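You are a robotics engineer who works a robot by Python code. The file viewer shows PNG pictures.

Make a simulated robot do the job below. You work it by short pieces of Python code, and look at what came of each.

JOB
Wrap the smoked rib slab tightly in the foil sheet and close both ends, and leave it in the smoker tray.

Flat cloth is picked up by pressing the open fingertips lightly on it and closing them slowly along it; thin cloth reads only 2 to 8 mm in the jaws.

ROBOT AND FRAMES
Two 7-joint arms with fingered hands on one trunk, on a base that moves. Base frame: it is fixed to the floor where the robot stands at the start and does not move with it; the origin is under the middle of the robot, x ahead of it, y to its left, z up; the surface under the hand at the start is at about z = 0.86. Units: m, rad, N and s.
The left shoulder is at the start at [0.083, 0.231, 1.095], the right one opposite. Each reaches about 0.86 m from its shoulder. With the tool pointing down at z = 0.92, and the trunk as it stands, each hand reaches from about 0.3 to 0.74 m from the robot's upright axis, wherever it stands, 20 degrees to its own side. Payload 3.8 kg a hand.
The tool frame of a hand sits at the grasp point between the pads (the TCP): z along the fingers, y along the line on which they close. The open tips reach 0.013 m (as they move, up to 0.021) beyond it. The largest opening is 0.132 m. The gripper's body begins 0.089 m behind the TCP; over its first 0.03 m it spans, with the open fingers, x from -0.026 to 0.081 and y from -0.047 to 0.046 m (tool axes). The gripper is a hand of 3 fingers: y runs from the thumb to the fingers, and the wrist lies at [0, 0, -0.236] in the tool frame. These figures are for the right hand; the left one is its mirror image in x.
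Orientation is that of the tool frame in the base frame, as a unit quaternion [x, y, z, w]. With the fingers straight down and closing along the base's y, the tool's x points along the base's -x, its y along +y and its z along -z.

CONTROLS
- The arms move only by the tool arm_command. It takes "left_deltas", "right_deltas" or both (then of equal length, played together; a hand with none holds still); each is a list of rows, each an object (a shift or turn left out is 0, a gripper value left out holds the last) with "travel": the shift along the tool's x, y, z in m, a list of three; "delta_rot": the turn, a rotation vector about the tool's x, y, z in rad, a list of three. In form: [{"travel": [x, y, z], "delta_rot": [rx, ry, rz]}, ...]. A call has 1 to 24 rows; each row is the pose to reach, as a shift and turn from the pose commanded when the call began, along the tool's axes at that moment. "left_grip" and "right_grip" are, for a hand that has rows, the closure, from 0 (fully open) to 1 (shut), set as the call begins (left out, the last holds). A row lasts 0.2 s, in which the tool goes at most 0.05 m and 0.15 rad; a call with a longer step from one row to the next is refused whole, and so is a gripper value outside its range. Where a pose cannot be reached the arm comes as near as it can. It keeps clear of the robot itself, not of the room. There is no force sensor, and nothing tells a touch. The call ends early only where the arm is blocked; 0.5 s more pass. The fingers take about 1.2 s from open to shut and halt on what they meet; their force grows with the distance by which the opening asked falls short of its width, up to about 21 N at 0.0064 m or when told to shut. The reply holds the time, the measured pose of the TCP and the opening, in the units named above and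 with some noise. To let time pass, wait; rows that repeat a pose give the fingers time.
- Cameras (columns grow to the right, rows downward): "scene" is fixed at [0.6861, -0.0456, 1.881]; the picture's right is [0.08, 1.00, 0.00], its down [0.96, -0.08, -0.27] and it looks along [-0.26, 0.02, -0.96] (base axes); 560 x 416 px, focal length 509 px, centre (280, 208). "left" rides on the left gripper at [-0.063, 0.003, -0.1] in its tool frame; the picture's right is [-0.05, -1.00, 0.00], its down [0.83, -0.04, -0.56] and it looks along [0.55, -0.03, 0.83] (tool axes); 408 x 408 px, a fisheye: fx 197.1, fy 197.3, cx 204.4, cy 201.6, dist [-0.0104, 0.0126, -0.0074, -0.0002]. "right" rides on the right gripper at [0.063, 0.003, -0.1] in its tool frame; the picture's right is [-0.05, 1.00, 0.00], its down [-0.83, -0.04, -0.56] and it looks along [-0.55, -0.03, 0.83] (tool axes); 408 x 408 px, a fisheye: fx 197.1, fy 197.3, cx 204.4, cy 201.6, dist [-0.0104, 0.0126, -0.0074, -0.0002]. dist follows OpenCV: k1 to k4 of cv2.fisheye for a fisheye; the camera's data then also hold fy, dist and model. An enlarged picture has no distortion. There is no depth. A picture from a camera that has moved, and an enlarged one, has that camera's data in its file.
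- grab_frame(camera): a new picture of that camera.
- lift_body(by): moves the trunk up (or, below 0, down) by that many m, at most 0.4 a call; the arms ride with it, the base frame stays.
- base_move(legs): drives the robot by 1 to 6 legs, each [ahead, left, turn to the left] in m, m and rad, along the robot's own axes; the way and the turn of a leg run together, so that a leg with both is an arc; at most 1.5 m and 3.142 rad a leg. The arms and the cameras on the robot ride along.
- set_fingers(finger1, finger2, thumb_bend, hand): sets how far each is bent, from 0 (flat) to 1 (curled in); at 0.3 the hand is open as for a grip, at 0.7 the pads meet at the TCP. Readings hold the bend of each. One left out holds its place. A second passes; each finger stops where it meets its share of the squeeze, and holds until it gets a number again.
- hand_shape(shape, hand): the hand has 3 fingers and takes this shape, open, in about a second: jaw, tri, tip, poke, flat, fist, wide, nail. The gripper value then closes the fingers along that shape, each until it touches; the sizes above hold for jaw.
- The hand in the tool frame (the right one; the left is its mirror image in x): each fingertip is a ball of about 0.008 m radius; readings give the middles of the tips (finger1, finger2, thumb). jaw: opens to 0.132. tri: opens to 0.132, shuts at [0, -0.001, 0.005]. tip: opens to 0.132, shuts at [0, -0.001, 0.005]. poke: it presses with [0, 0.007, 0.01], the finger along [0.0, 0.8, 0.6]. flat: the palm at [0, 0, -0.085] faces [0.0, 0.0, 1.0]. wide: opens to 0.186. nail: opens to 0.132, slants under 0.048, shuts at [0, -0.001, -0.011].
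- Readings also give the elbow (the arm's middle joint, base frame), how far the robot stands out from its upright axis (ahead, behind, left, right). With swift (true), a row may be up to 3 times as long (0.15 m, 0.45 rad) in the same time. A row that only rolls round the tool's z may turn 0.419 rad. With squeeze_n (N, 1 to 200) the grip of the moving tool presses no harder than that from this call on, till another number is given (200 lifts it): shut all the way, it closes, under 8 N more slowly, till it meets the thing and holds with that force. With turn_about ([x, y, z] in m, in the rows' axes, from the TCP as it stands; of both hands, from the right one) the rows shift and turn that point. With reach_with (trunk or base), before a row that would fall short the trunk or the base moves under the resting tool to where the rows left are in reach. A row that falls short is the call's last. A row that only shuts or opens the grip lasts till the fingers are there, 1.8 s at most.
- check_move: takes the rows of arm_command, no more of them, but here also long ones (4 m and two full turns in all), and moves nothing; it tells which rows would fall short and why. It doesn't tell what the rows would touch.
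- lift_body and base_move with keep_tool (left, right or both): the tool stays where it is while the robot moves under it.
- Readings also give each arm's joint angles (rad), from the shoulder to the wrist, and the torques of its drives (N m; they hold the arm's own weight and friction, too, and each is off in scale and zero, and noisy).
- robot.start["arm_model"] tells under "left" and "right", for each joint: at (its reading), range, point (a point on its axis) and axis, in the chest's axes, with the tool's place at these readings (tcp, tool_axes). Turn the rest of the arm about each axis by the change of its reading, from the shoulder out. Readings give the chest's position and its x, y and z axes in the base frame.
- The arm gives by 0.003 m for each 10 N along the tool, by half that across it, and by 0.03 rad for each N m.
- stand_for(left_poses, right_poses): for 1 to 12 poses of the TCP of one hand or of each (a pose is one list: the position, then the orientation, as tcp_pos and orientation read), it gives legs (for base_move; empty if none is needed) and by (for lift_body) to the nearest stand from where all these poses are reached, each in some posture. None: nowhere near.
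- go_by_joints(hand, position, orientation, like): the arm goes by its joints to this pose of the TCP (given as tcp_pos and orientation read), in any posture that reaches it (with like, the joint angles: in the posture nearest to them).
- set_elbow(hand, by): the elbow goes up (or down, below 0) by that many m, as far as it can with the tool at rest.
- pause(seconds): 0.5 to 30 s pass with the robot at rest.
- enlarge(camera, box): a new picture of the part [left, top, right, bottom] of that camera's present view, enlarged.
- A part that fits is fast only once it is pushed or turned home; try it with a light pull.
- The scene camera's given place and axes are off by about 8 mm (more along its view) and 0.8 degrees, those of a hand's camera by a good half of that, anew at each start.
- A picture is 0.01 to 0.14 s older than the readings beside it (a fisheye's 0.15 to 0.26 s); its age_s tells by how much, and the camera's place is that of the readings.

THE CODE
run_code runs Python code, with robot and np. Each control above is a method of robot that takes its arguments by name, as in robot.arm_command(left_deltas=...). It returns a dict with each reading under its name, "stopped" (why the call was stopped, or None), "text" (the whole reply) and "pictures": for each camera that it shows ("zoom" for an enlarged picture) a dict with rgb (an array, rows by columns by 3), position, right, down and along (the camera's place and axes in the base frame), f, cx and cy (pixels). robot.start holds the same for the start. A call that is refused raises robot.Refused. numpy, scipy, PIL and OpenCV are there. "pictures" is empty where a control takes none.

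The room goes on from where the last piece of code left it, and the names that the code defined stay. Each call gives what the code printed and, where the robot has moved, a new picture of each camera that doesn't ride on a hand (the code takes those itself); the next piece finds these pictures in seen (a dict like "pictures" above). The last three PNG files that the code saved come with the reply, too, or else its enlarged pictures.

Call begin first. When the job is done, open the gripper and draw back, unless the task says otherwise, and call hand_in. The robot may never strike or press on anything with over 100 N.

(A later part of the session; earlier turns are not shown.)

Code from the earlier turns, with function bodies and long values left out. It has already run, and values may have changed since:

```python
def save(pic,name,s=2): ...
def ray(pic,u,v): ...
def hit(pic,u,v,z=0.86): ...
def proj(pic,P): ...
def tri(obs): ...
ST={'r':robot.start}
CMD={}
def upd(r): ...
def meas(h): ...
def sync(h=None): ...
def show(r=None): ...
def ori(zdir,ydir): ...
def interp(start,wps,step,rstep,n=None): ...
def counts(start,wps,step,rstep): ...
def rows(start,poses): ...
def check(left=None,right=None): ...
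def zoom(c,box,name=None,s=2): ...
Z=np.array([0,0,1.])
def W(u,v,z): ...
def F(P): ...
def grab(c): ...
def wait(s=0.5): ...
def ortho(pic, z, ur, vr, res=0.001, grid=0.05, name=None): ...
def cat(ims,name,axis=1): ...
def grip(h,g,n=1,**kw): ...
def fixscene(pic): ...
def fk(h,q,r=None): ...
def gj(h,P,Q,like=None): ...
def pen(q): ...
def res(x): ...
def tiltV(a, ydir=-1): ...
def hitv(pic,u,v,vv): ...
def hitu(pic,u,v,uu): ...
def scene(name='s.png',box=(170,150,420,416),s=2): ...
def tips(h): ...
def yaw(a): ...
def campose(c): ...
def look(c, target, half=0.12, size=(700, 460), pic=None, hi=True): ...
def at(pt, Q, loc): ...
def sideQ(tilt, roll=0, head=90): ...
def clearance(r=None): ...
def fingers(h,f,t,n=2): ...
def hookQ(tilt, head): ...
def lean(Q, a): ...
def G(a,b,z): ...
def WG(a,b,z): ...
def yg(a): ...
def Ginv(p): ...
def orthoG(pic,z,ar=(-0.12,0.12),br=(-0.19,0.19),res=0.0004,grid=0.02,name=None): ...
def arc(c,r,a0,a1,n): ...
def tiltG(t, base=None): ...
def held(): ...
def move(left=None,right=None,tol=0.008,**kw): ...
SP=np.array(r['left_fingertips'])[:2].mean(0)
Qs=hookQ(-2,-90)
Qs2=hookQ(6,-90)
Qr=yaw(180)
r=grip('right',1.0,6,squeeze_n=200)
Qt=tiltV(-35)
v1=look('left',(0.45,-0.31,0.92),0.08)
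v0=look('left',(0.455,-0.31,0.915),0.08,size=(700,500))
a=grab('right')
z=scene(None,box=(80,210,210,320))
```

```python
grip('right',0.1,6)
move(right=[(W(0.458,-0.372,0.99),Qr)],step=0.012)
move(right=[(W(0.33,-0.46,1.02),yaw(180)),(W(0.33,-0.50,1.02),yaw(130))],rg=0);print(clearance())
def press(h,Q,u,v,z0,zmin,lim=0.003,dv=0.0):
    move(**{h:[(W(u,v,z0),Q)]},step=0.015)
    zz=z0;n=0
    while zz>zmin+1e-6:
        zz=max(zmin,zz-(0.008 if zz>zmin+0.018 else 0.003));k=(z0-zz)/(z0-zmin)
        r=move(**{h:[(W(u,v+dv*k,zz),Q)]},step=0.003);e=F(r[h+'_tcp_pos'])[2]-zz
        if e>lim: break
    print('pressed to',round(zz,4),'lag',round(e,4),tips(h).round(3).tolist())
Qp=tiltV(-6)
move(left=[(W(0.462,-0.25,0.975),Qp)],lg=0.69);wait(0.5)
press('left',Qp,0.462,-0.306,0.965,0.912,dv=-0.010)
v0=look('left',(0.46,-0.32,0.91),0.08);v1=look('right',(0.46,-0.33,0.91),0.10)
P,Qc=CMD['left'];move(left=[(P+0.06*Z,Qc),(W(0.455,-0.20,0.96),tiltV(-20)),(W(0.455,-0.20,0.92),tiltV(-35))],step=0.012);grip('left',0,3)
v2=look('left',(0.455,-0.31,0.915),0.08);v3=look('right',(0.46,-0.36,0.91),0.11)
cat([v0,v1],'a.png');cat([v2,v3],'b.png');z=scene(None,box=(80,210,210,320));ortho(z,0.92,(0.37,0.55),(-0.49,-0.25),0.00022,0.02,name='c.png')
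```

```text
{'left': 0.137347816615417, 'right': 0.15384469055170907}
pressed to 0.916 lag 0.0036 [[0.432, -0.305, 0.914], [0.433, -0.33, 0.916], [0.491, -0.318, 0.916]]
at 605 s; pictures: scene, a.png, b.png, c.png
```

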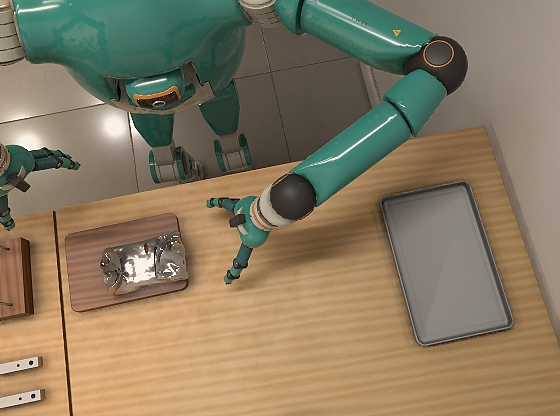

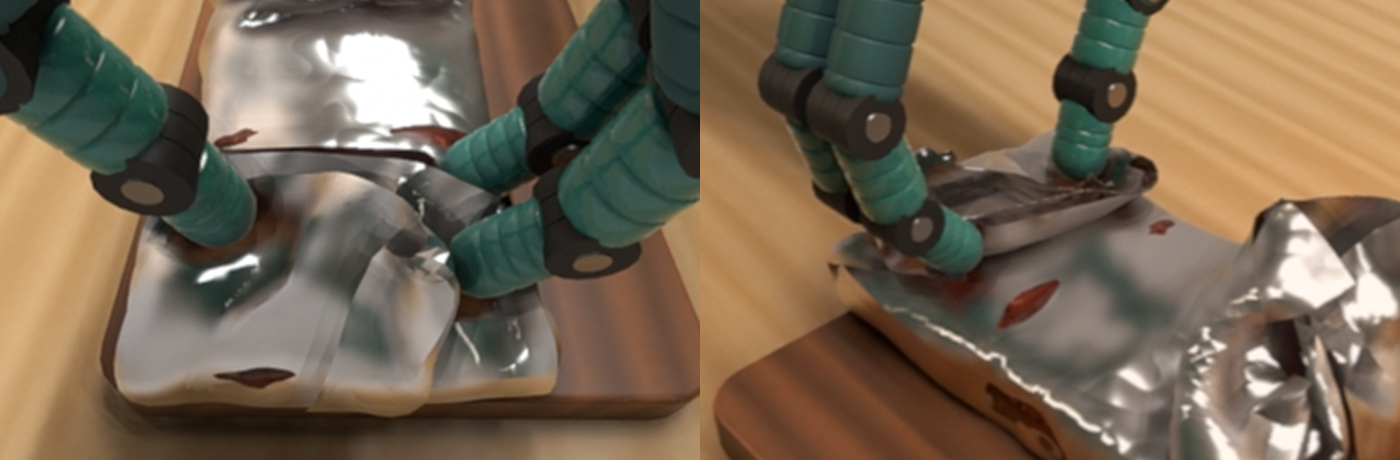

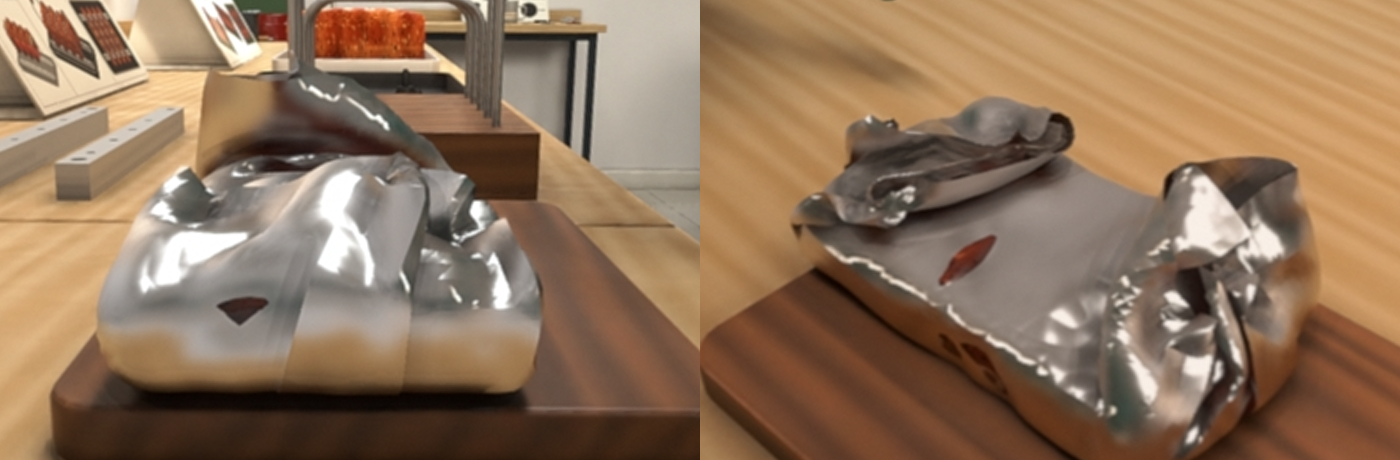

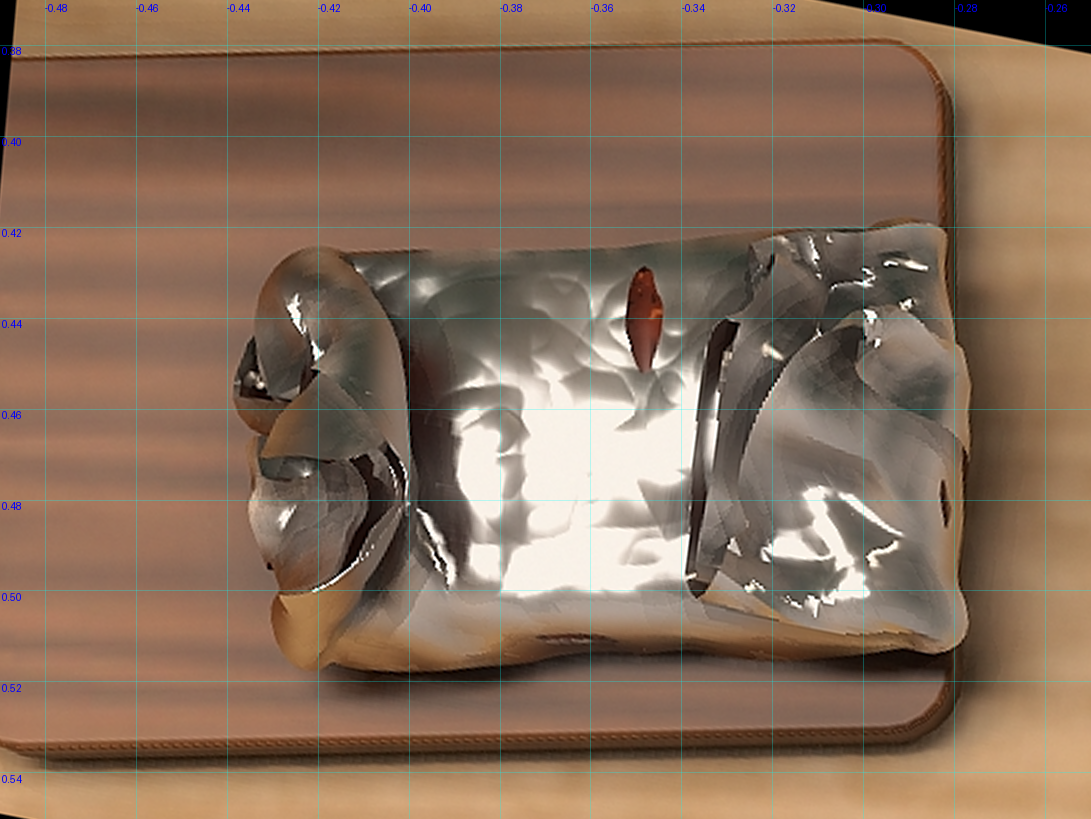

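```python
Qp=tiltV(-18)
move(left=[(W(0.466,-0.25,0.96),Qp)],lg=0.82);wait(0.5)
press('left',Qp,0.466,-0.310,0.945,0.914,lim=0.002,dv=-0.002)
Qq=tiltV(12)
move(right=[(W(0.38,-0.46,1.02),yaw(180)),(W(0.467,-0.468,0.98),Qq)],rg=0.84);wait(0.5);print(clearance())
move(right=[(W(0.467,-0.468,0.944),Qq)],step=0.008);print(tips('right'),clearance())
v0=look('right',(0.467,-0.42,0.92),0.07)
move(right=[(W(0.467,-0.435,0.944),Qq),(W(0.467,-0.418,0.938),Qq)],step=0.003)
v1=look('right',(0.467,-0.41,0.92),0.07)
cat([v0,v1],'a.png');save(look('left',(0.467,-0.40,0.92),0.08),'b.png',1)
```

```text
pressed to 0.923 lag 0.0026 [[0.446, -0.303, 0.917], [0.446, -0.325, 0.925], [0.485, -0.313, 0.922]]
{'left': 0.2824884890270158, 'right': 0.10488546973035105}
[[ 0.448  -0.4781  0.9358]
 [ 0.4476 -0.4552  0.9414]
 [ 0.4841 -0.467   0.9402]] {'left': 0.282809626686085, 'right': 0.07583516433923083}
at 622 s; pictures: scene, a.png, b.png
```

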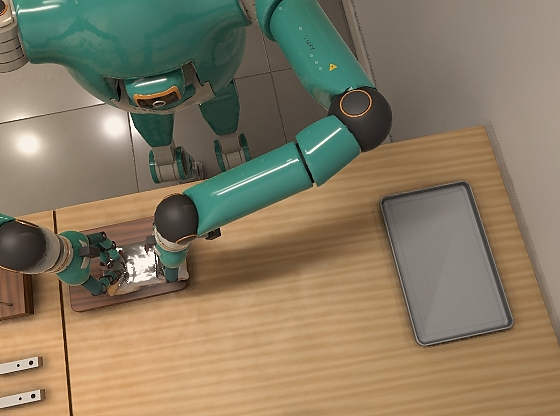

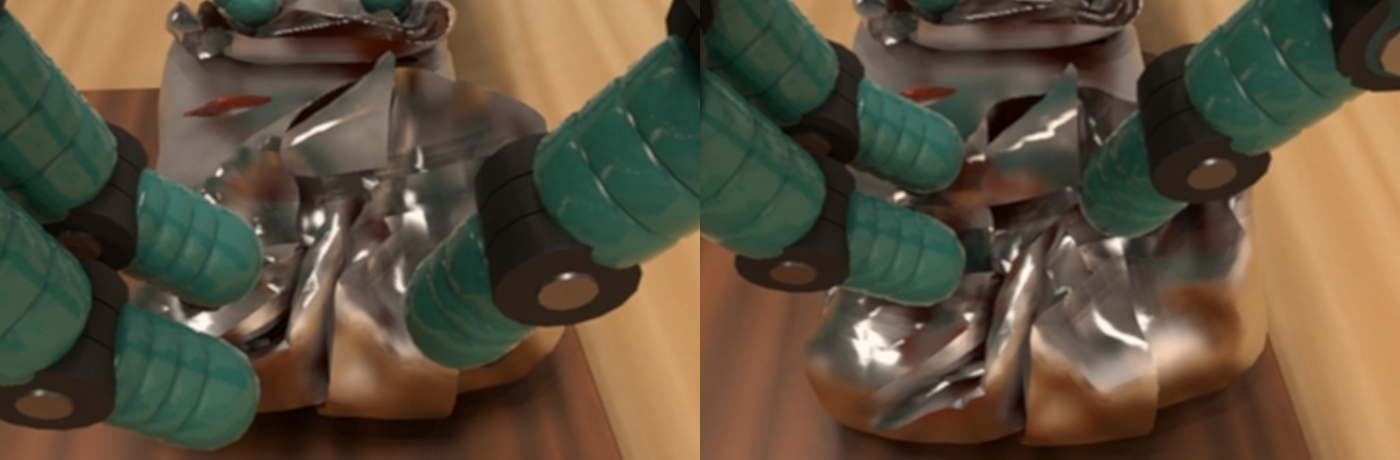

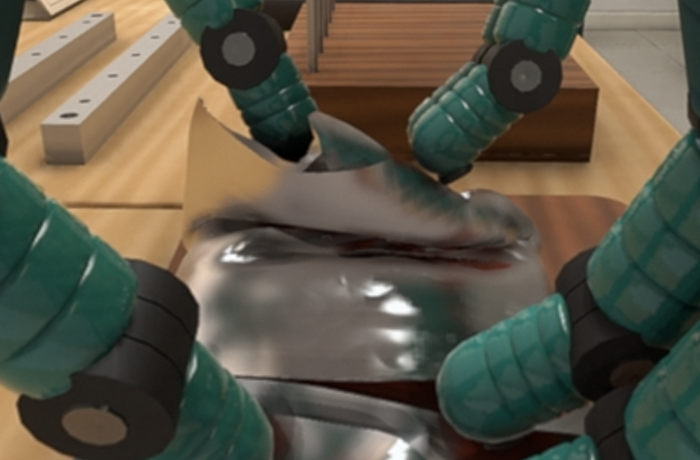

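```python
move(right=[(W(0.470,-0.432,0.942),Qq),(W(0.481,-0.436,0.942),Qq),(W(0.481,-0.415,0.938),Qq),(W(0.480,-0.404,0.931),Qq)],step=0.003)
v0=look('left',(0.467,-0.40,0.92),0.08)
press('right',Qq,0.480,-0.404,0.931,0.914,dv=0.002)
v1=look('left',(0.467,-0.40,0.92),0.08)
P,Qc=CMD['right'];move(right=[(P+0.07*Z,Qc),(W(0.33,-0.48,1.02),yaw(180)),(W(0.33,-0.50,1.02),yaw(130))],step=0.015);grip('right',0,2)
P,Qc=CMD['left'];move(left=[(P+0.04*Z,Qc),(W(0.455,-0.20,0.96),tiltV(-20)),(W(0.465,-0.20,0.92),tiltV(-35))],step=0.012);grip('left',0,3)
v2=look('left',(0.465,-0.33,0.915),0.08);v3=look('right',(0.465,-0.37,0.91),0.11)
cat([v0,v1],'a.png');cat([v2,v3],'b.png');z=scene(None,box=(80,210,210,320));ortho(z,0.91,(0.37,0.55),(-0.49,-0.25),0.00022,0.02,name='c.png')
```

```text
pressed to 0.914 lag 0.0036 [[0.463, -0.411, 0.911], [0.464, -0.388, 0.915], [0.493, -0.4, 0.915]]
at 646 s; pictures: scene, a.png, b.png, c.png
```

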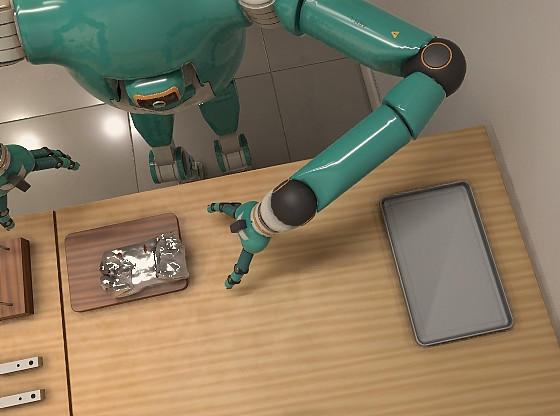

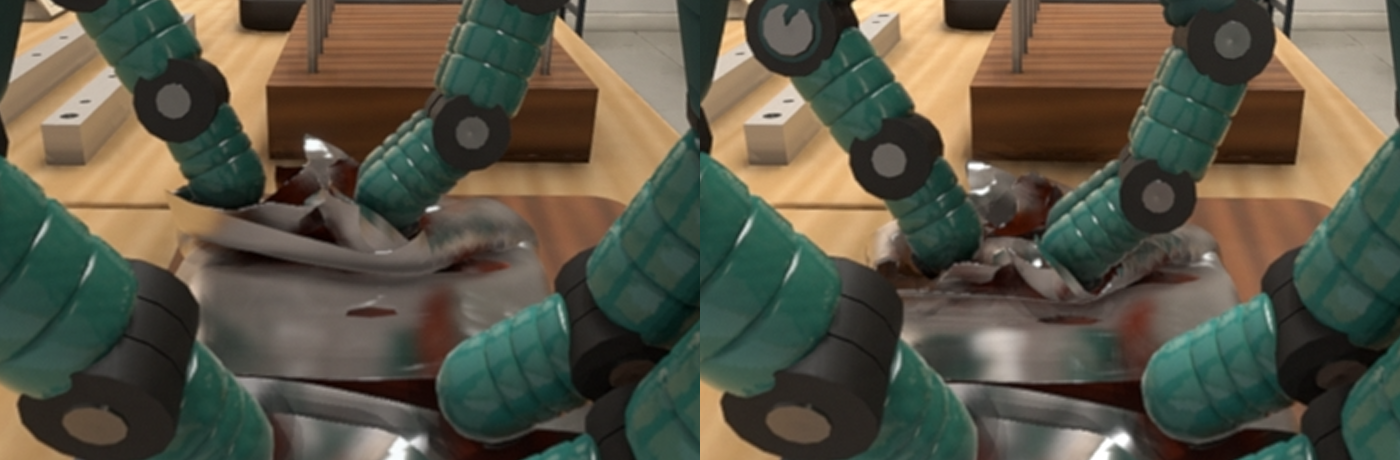

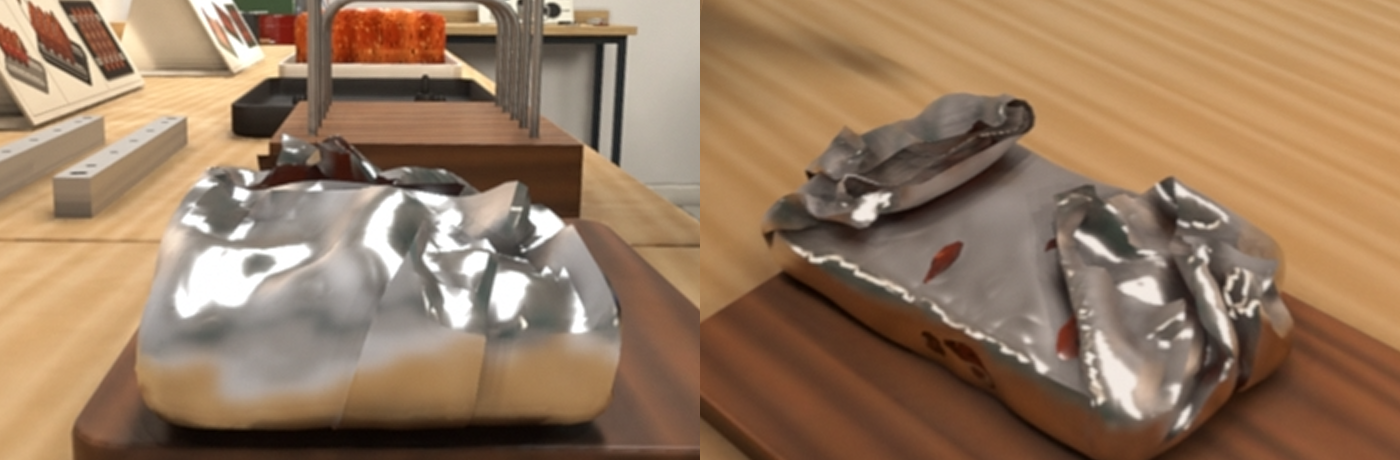

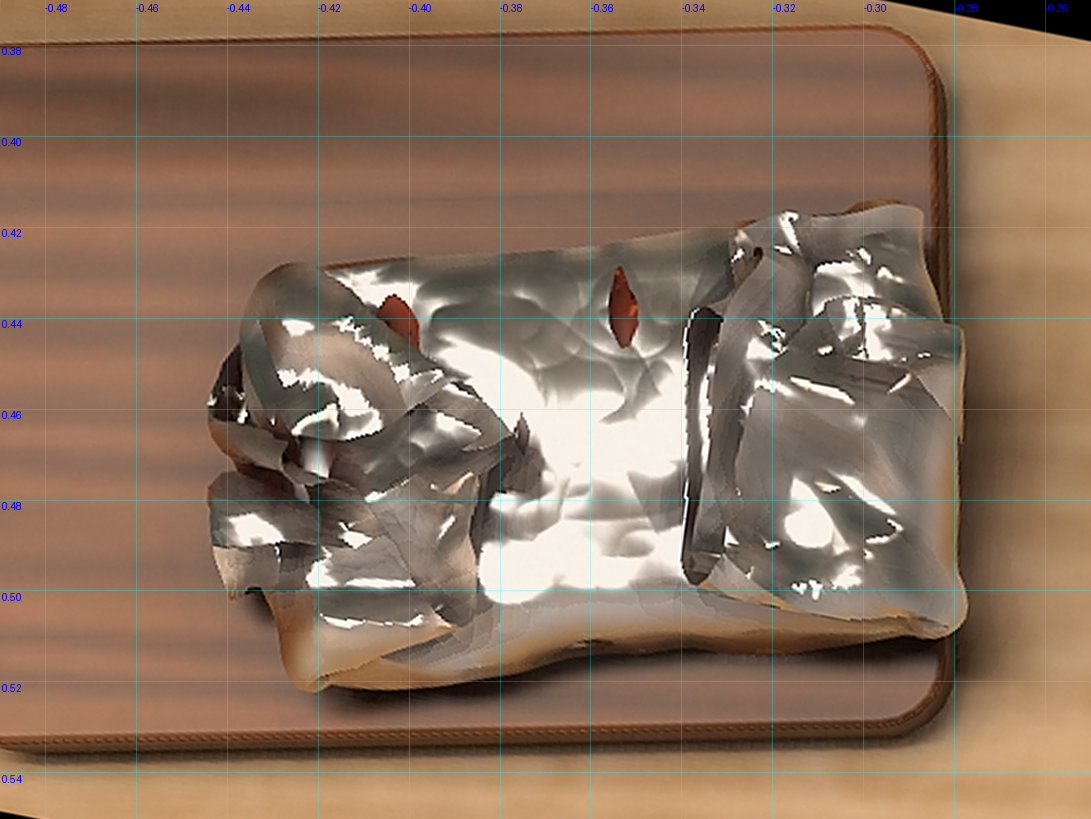

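```python
z=scene(None,box=(340,160,560,370));ortho(z,0.88,(0.36,0.78),(0.06,0.40),0.0006,0.02,name='c.png')
Ql=yaw(184)
print(check(left=[(W(0.468,-0.361,0.98),Ql),(W(0.468,-0.361,0.888),Ql),(W(0.50,-0.1,0.92),yaw(140)),(W(0.55,0.22,0.92),yaw(90)),(W(0.55,0.22,0.877),yaw(90))]))
move(left=[(W(0.465,-0.25,0.98),Ql),(W(0.468,-0.361,0.97),Ql)],lg=0.05)
move(left=[(W(0.468,-0.361,0.8885),Ql)],step=0.008);print(tips('left'))
a=grab('left')
r=grip('left',1.0,10,squeeze_n=200);print(r['left_grip_width'],tips('left'))
r=wait(0.6);print(r['left_grip_width'],tips('left'))
cat([a,grab('left')],'a.png');save(look('right',(0.465,-0.37,0.90),0.11),'b.png',1)
```

```text
every row is in reach
left fingertips at the last pose, as now bent (base frame): [[0.526, 0.352, 0.872], [0.502, 0.349, 0.872], [0.53, 0.202, 0.873]]
[[ 0.3955 -0.3577  0.8816]
 [ 0.3979 -0.381   0.882 ]
 [ 0.5387 -0.3591  0.8835]]
0.0783 [[ 0.4192 -0.3552  0.8853]
 [ 0.4212 -0.3789  0.8847]
 [ 0.5179 -0.3593  0.8853]]
0.078 [[ 0.4191 -0.3552  0.8853]
 [ 0.4211 -0.3789  0.8847]
 [ 0.5178 -0.3593  0.8853]]
at 656 s; pictures: scene, c.png, a.png, b.png
```

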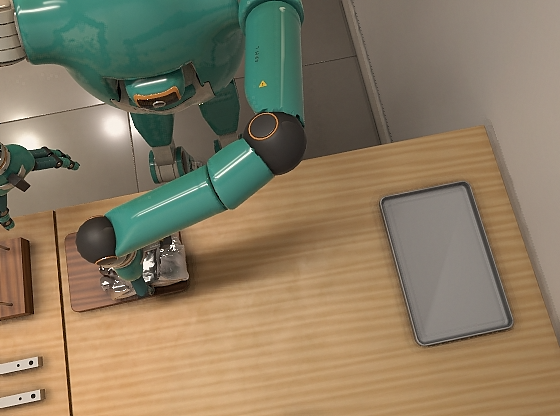

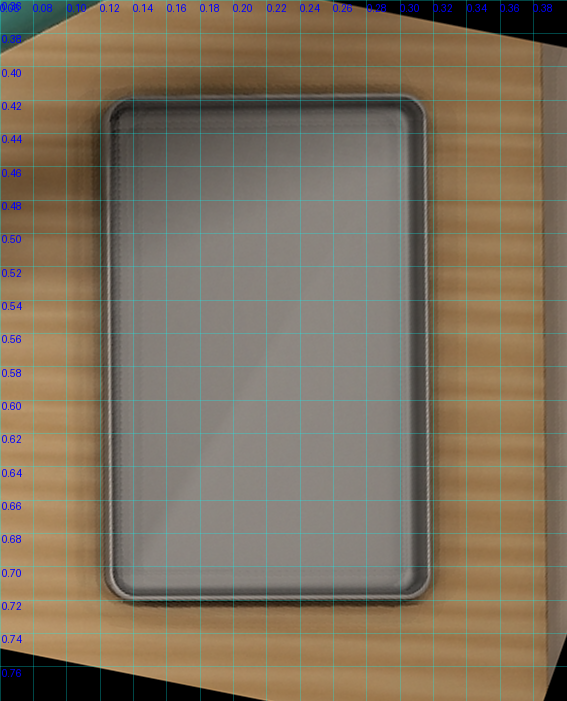

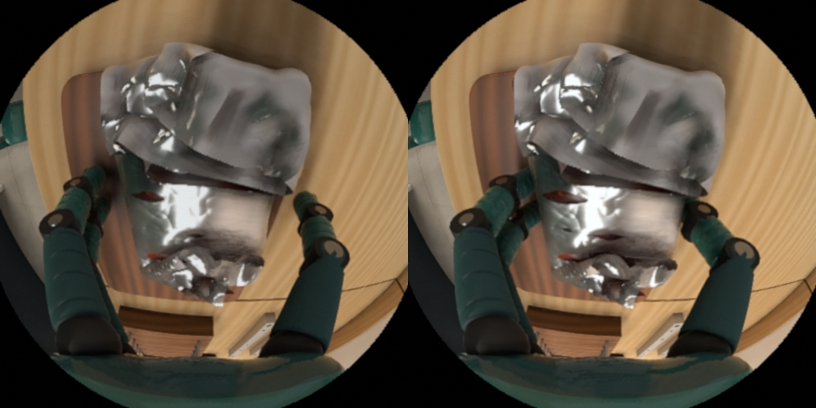

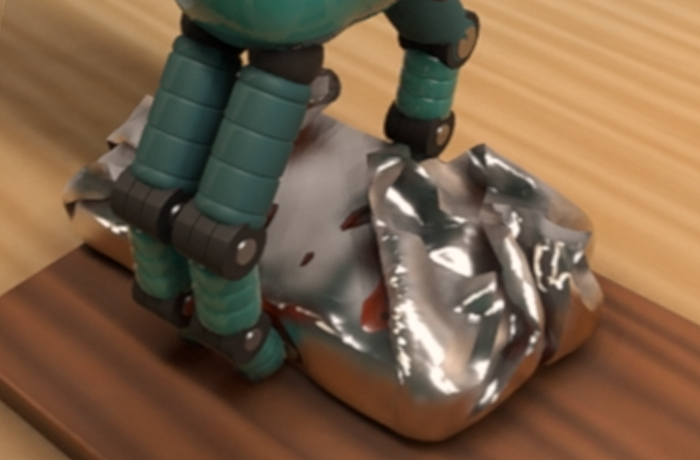

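```python
def heldL():
    w=ST['r']['left_grip_width']
    if w<0.068: raise RuntimeError('lost %s'%w)
    return w
move(left=[(W(0.468,-0.361,0.902),Ql)],step=0.004);print(heldL())
a0=grab('left');wait(3);print(heldL());a1=grab('left')
move(left=[(W(0.49,-0.18,0.902),Ql)],step=0.012);print(heldL())
move(left=[(W(0.55,0.02,0.90),yaw(90))],step=0.012,rstep=0.07);print(heldL(),clearance())
a2=grab('left');cat([a0,a1,a2],'a.png')
move(right=[(W(0.42,-0.36,1.0),yaw(180)),(W(0.50,-0.20,0.925),tiltV(35))]);print(clearance())
save(look('right',(0.55,0.02,0.90),0.12),'b.png',1)
```

```text
0.078
0.078
0.078
0.0779 {'left': 0.14245971484862813, 'right': 0.15352865001730098}
{'left': 0.14179053769083405, 'right': 0.09035889383540394}
at 677 s; pictures: scene, a.png, b.png
```

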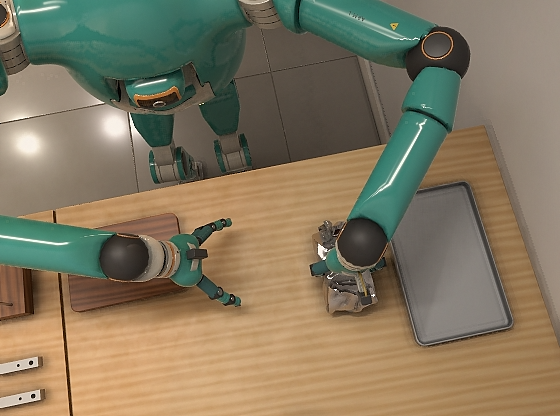

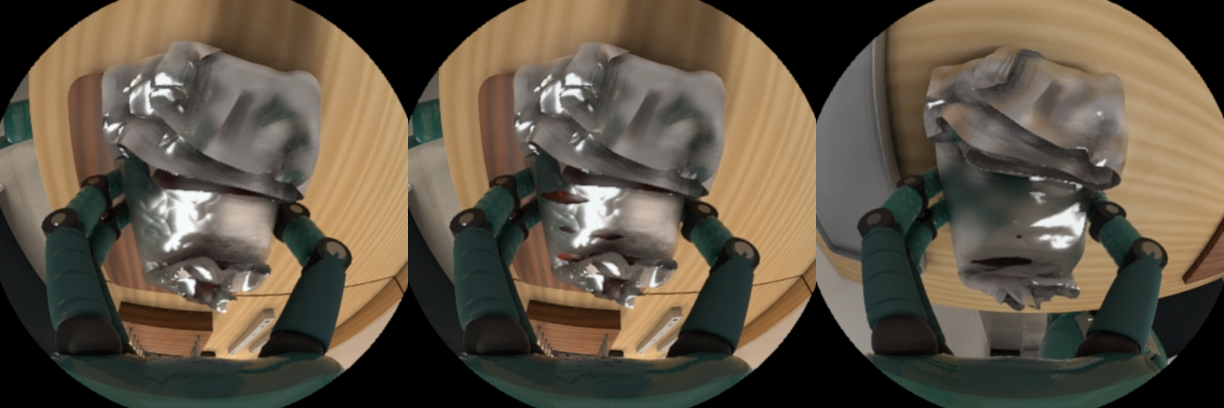

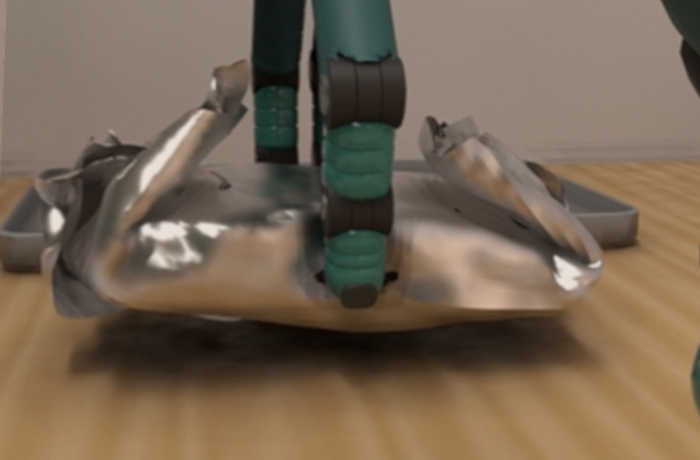

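```python
Qy=yaw(90)
move(left=[(W(0.555,0.025,0.922),Qy)],step=0.006);print(heldL())
move(left=[(W(0.565,0.221,0.922),Qy)],step=0.012);print(heldL(),clearance())
save(grab('left'),'b.png')
press('left',Qy,0.565,0.221,0.905,0.876,lim=0.0018);print(heldL())
save(look('right',(0.565,0.22,0.89),0.17),'a.png',1)
```

```text
0.078
0.078 {'left': 0.1043914421923309, 'right': 0.09022226434290812}
pressed to 0.877 lag 0.0019 [[0.576, 0.267, 0.874], [0.552, 0.266, 0.873], [0.565, 0.168, 0.875]]
0.0774
at 697 s; pictures: scene, b.png, a.png
```

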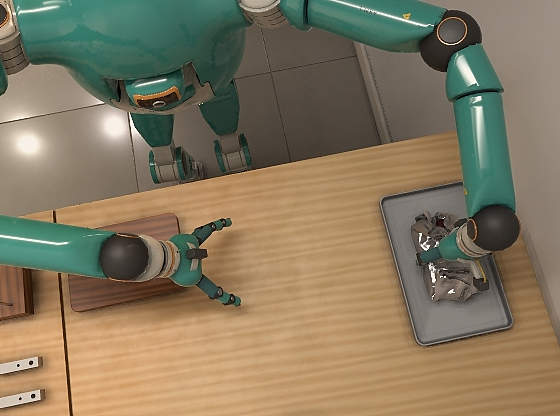

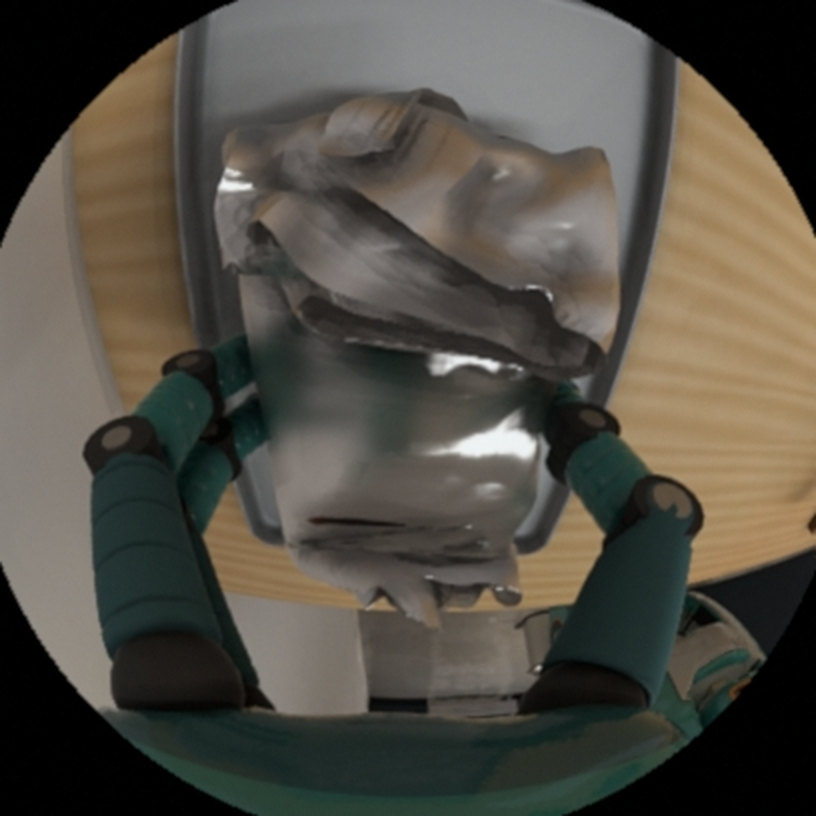

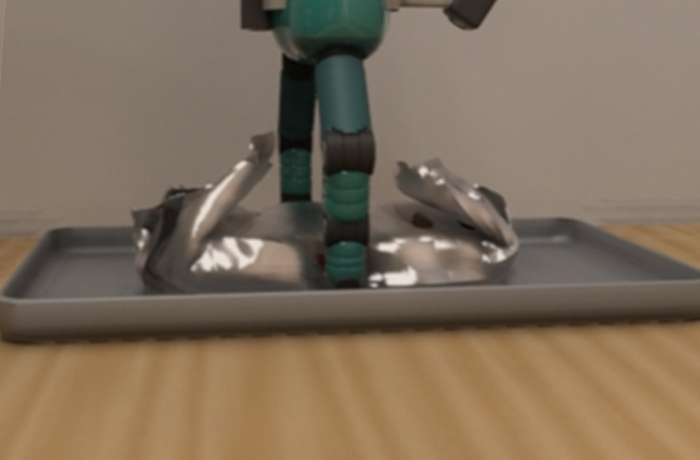

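```python
move(left=[(W(0.565,0.221,0.879),Qy)],step=0.002)
r=grip('left',0.17,6);print(r['left_grip_width'])
move(left=[(W(0.565,0.221,0.98),Qy)],step=0.012)
a=grab('left')
move(left=[(W(0.52,0.02,1.02),Qy)],lg=0);print(clearance())
v0=look('right',(0.565,0.22,0.89),0.13);save(v0,'a.png',1);save(look('left',(0.565,0.22,0.89),0.13,pic=a,hi=False,size=(700,700)),'b.png',1)
z=scene(None,box=(385,195,515,325));ortho(z,0.90,(0.45,0.68),(0.13,0.31),0.00025,0.02,name='c.png')
```

```text
0.1102
{'left': 0.1289041797187374, 'right': 0.09067047803431733}
at 710 s; pictures: scene, a.png, b.png, c.png
```

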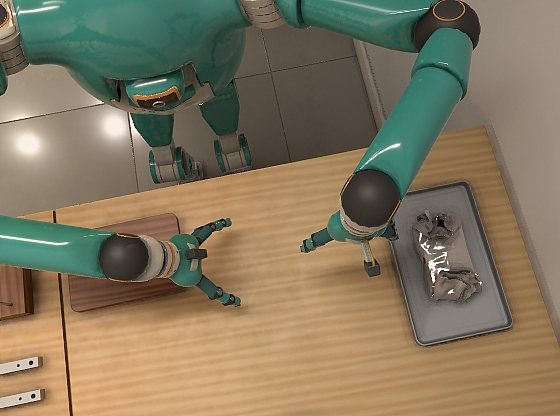

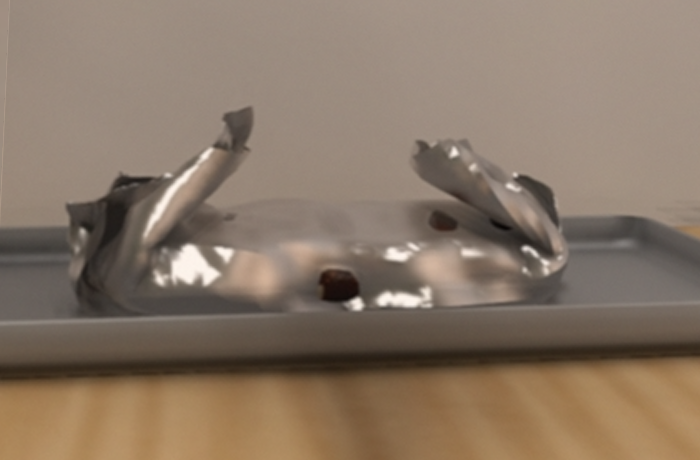

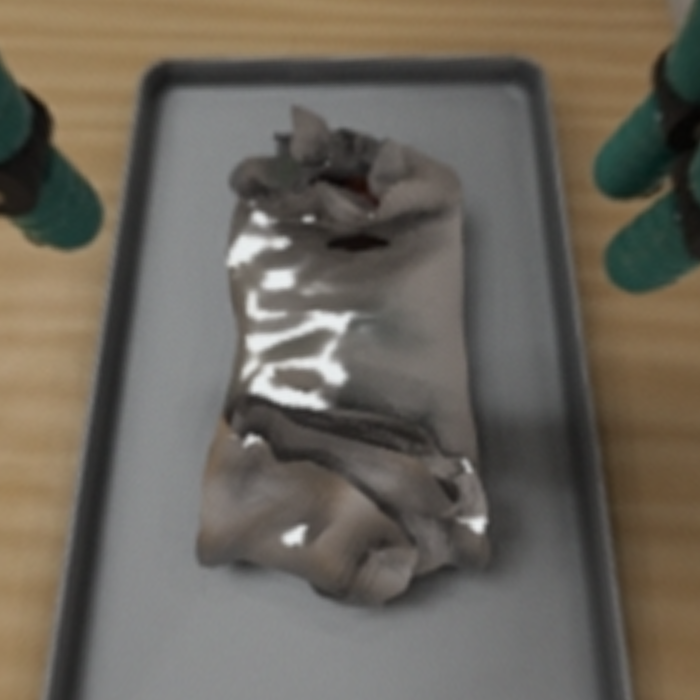

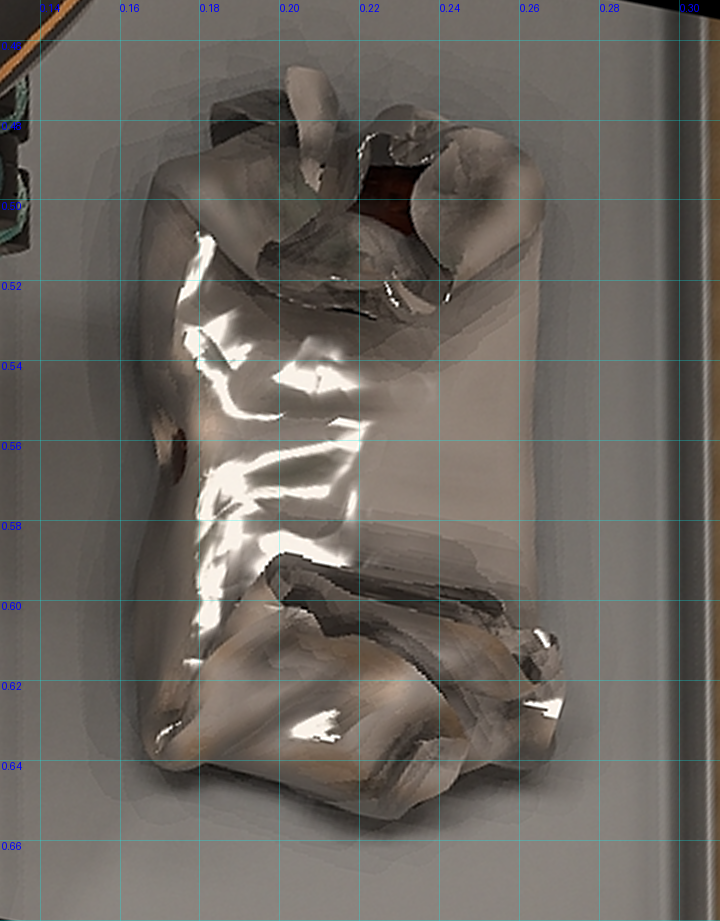

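```python
move(left=[(W(0.50,0.10,1.02),yaw(90)),(W(0.50,0.15,1.02),yaw(180))]);print(ST['r']['left_joint angles'],clearance())
print(check(left=[(W(0.50,0.2,1.0),yaw(-100)),(W(0.53,0.22,0.96),yaw(-90))]))
move(left=[(W(0.52,0.2,1.0),yaw(-100)),(W(0.53,0.22,0.96),yaw(-90))]);print(ST['r']['left_joint angles'],clearance())
v0=look('left',(0.50,0.22,0.90),0.06,size=(700,600))
move(left=[(W(0.47,0.22,0.95),yaw(-90))]);print(clearance())
v1=look('left',(0.50,0.22,0.90),0.06,size=(700,600));cat([v0,v1],'a.png')
```

```text
[2.03, 1.641, -1.445, 1.588, -1.285, 1.672, 0.407] {'left': 0.08655743215469425, 'right': 0.09040183628819981}
every row is in reach
left fingertips at the last pose, as now bent (base frame): [[0.498, 0.201, 0.955], [0.522, 0.203, 0.955], [0.494, 0.35, 0.955]]
[1.918, 1.595, -1.539, 1.344, -1.299, 1.531, 1.73] {'left': 0.08834943240778162, 'right': 0.08975289031009179}
{'left': 0.06539800715060706, 'right': 0.09010953649206332}
at 719 s; pictures: scene, a.png
```

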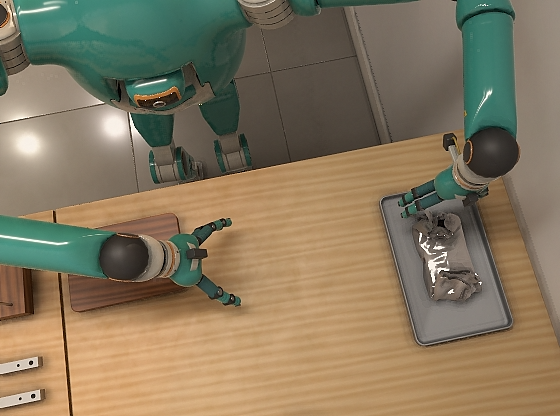

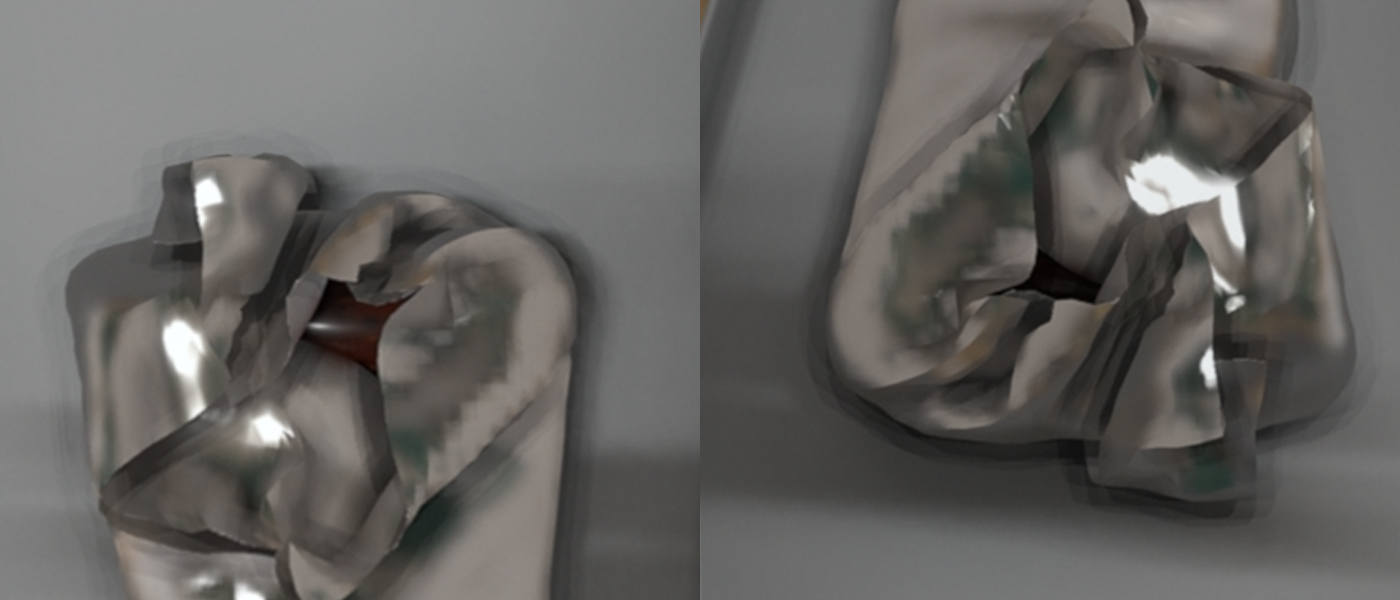

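```python
for n,(p0,p1) in dict(lipL=((412,293),(298,295)),lipR=((322,277),(392,302)),side1=((381,345),(335,262)),side2=((400,505),(320,105)),topTip=((283,552),(437,48)),rcorner=((102,500),(610,95)),hemtop=((235,300),(490,228)),hemlow=((198,162),(520,440))).items():
    X,e=tri([(v0,*p0),(v1,*p1)]);print(n,F(X),e)
move(left=[(W(0.445,0.215,0.915),lean(yaw(-90),25))],step=0.015);print(clearance())
v2=look('left',(0.49,0.22,0.895),0.06,size=(800,600));save(v2,'a.png',1)
```

```text
lipL [0.498  0.2294 0.9043] [0.0008, 0.0008]
lipR [0.4943 0.2141 0.909 ] [0.0011, 0.0011]
side1 [0.508  0.2242 0.8998] [0.0012, 0.0012]
side2 [0.5313 0.2272 0.9144] [0.0006, 0.0006]
topTip [0.5331 0.2081 0.9269] [0.0012, 0.0012]
rcorner [0.5253 0.1805 0.9251] [0.0017, 0.0017]
hemtop [0.4935 0.2016 0.931 ] [0.0018, 0.0018]
hemlow [0.4766 0.1929 0.8966] [0.0014, 0.0014]
{'left': 0.055599195435980575, 'right': 0.08976801024959066}
at 721 s; pictures: scene, a.png
```

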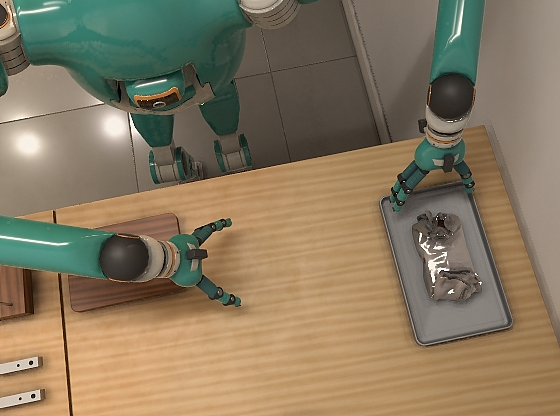

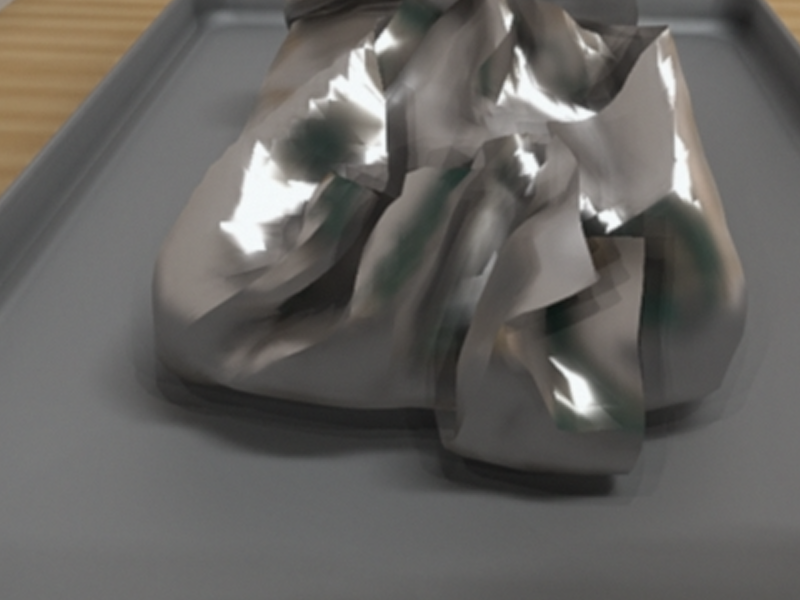

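```python
Qc_=yaw(180)
move(left=[(W(0.50,0.215,0.98),yaw(-90)),(W(0.551,0.224,0.98),Qc_)],step=0.02);print(clearance())
move(left=[(W(0.549,0.224,0.93),Qc_)],step=0.01)
move(left=[(W(0.549,0.224,0.912),Qc_)],step=0.003);print(tips('left'))
ims=[look('left',(0.50,0.225,0.90),0.05,size=(520,460))];rs=[look('right',(0.555,0.22,0.90),0.11)]
for g in (0.14,0.28):
    r=grip('left',g,4,squeeze_n=8);print(g,r['left_grip_width'],tips('left').round(3).tolist())
    ims.append(look('left',(0.50,0.225,0.90),0.05,size=(520,460)))
rs.append(look('right',(0.555,0.22,0.90),0.11))
cat(ims,'a.png');cat(rs,'b.png')
```

```text
{'left': 0.09888925096637233, 'right': 0.09031307615108258}
[[0.4761 0.2339 0.9073]
 [0.4752 0.2106 0.9079]
 [0.6244 0.2218 0.9079]]
0.14 0.1019 [[0.493, 0.234, 0.905], [0.492, 0.21, 0.907], [0.609, 0.222, 0.908]]
0.28 0.0812 [[0.502, 0.234, 0.907], [0.5, 0.21, 0.905], [0.599, 0.222, 0.907]]
at 734 s; pictures: scene, a.png, b.png
```

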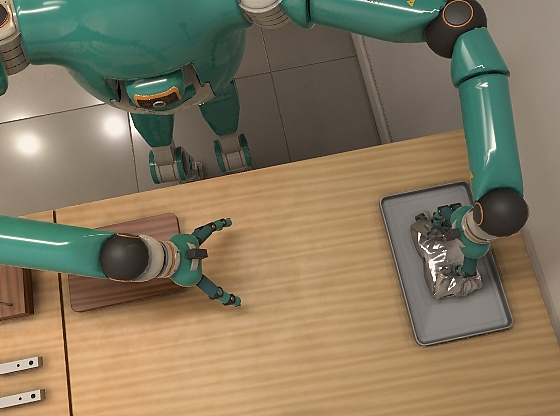

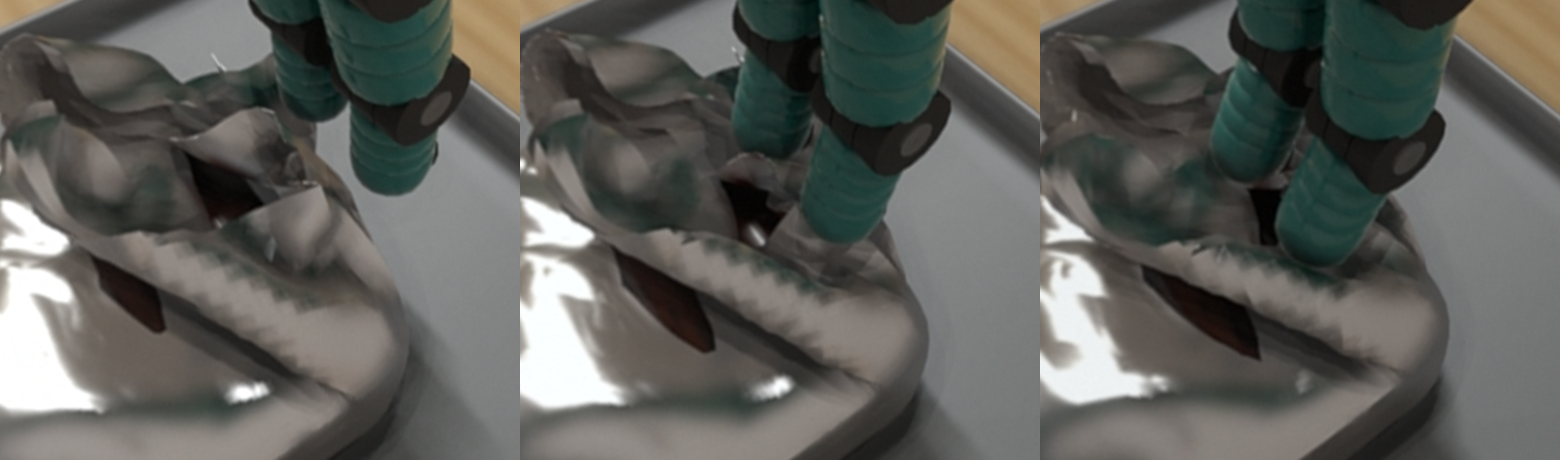

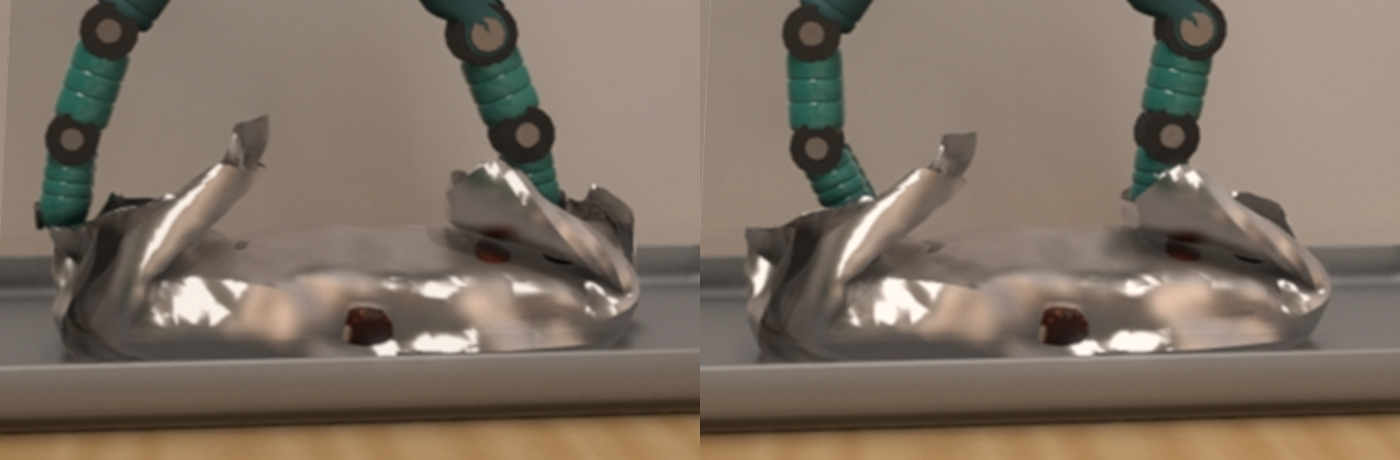

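```python
press('left',Qc_,0.549,0.224,0.912,0.902,lim=0.003)
def inspect():
    P,Qn=CMD['left'];move(left=[(P*[1,1,0]+0.975*Z,Qn)],step=0.012)
    move(left=[(W(0.53,0.22,0.97),yaw(-90))],lg=0,squeeze_n=200);wait(0.8)
    v0=look('left',(0.50,0.22,0.90),0.05,size=(700,600))
    move(left=[(W(0.47,0.22,0.95),yaw(-90))])
    v1=look('left',(0.50,0.22,0.90),0.05,size=(700,600));cat([v0,v1],'a.png')
    save(look('right',(0.555,0.22,0.90),0.11),'b.png',1)
    z=scene(None,box=(385,195,515,325));ortho(z,0.90,(0.45,0.68),(0.13,0.31),0.00025,0.02,name='c.png')
    return v0,v1
v0,v1=inspect()
```

```text
pressed to 0.906 lag 0.004 [[0.504, 0.233, 0.905], [0.502, 0.208, 0.904], [0.599, 0.221, 0.906]]
at 741 s; pictures: scene, a.png, b.png, c.png
```

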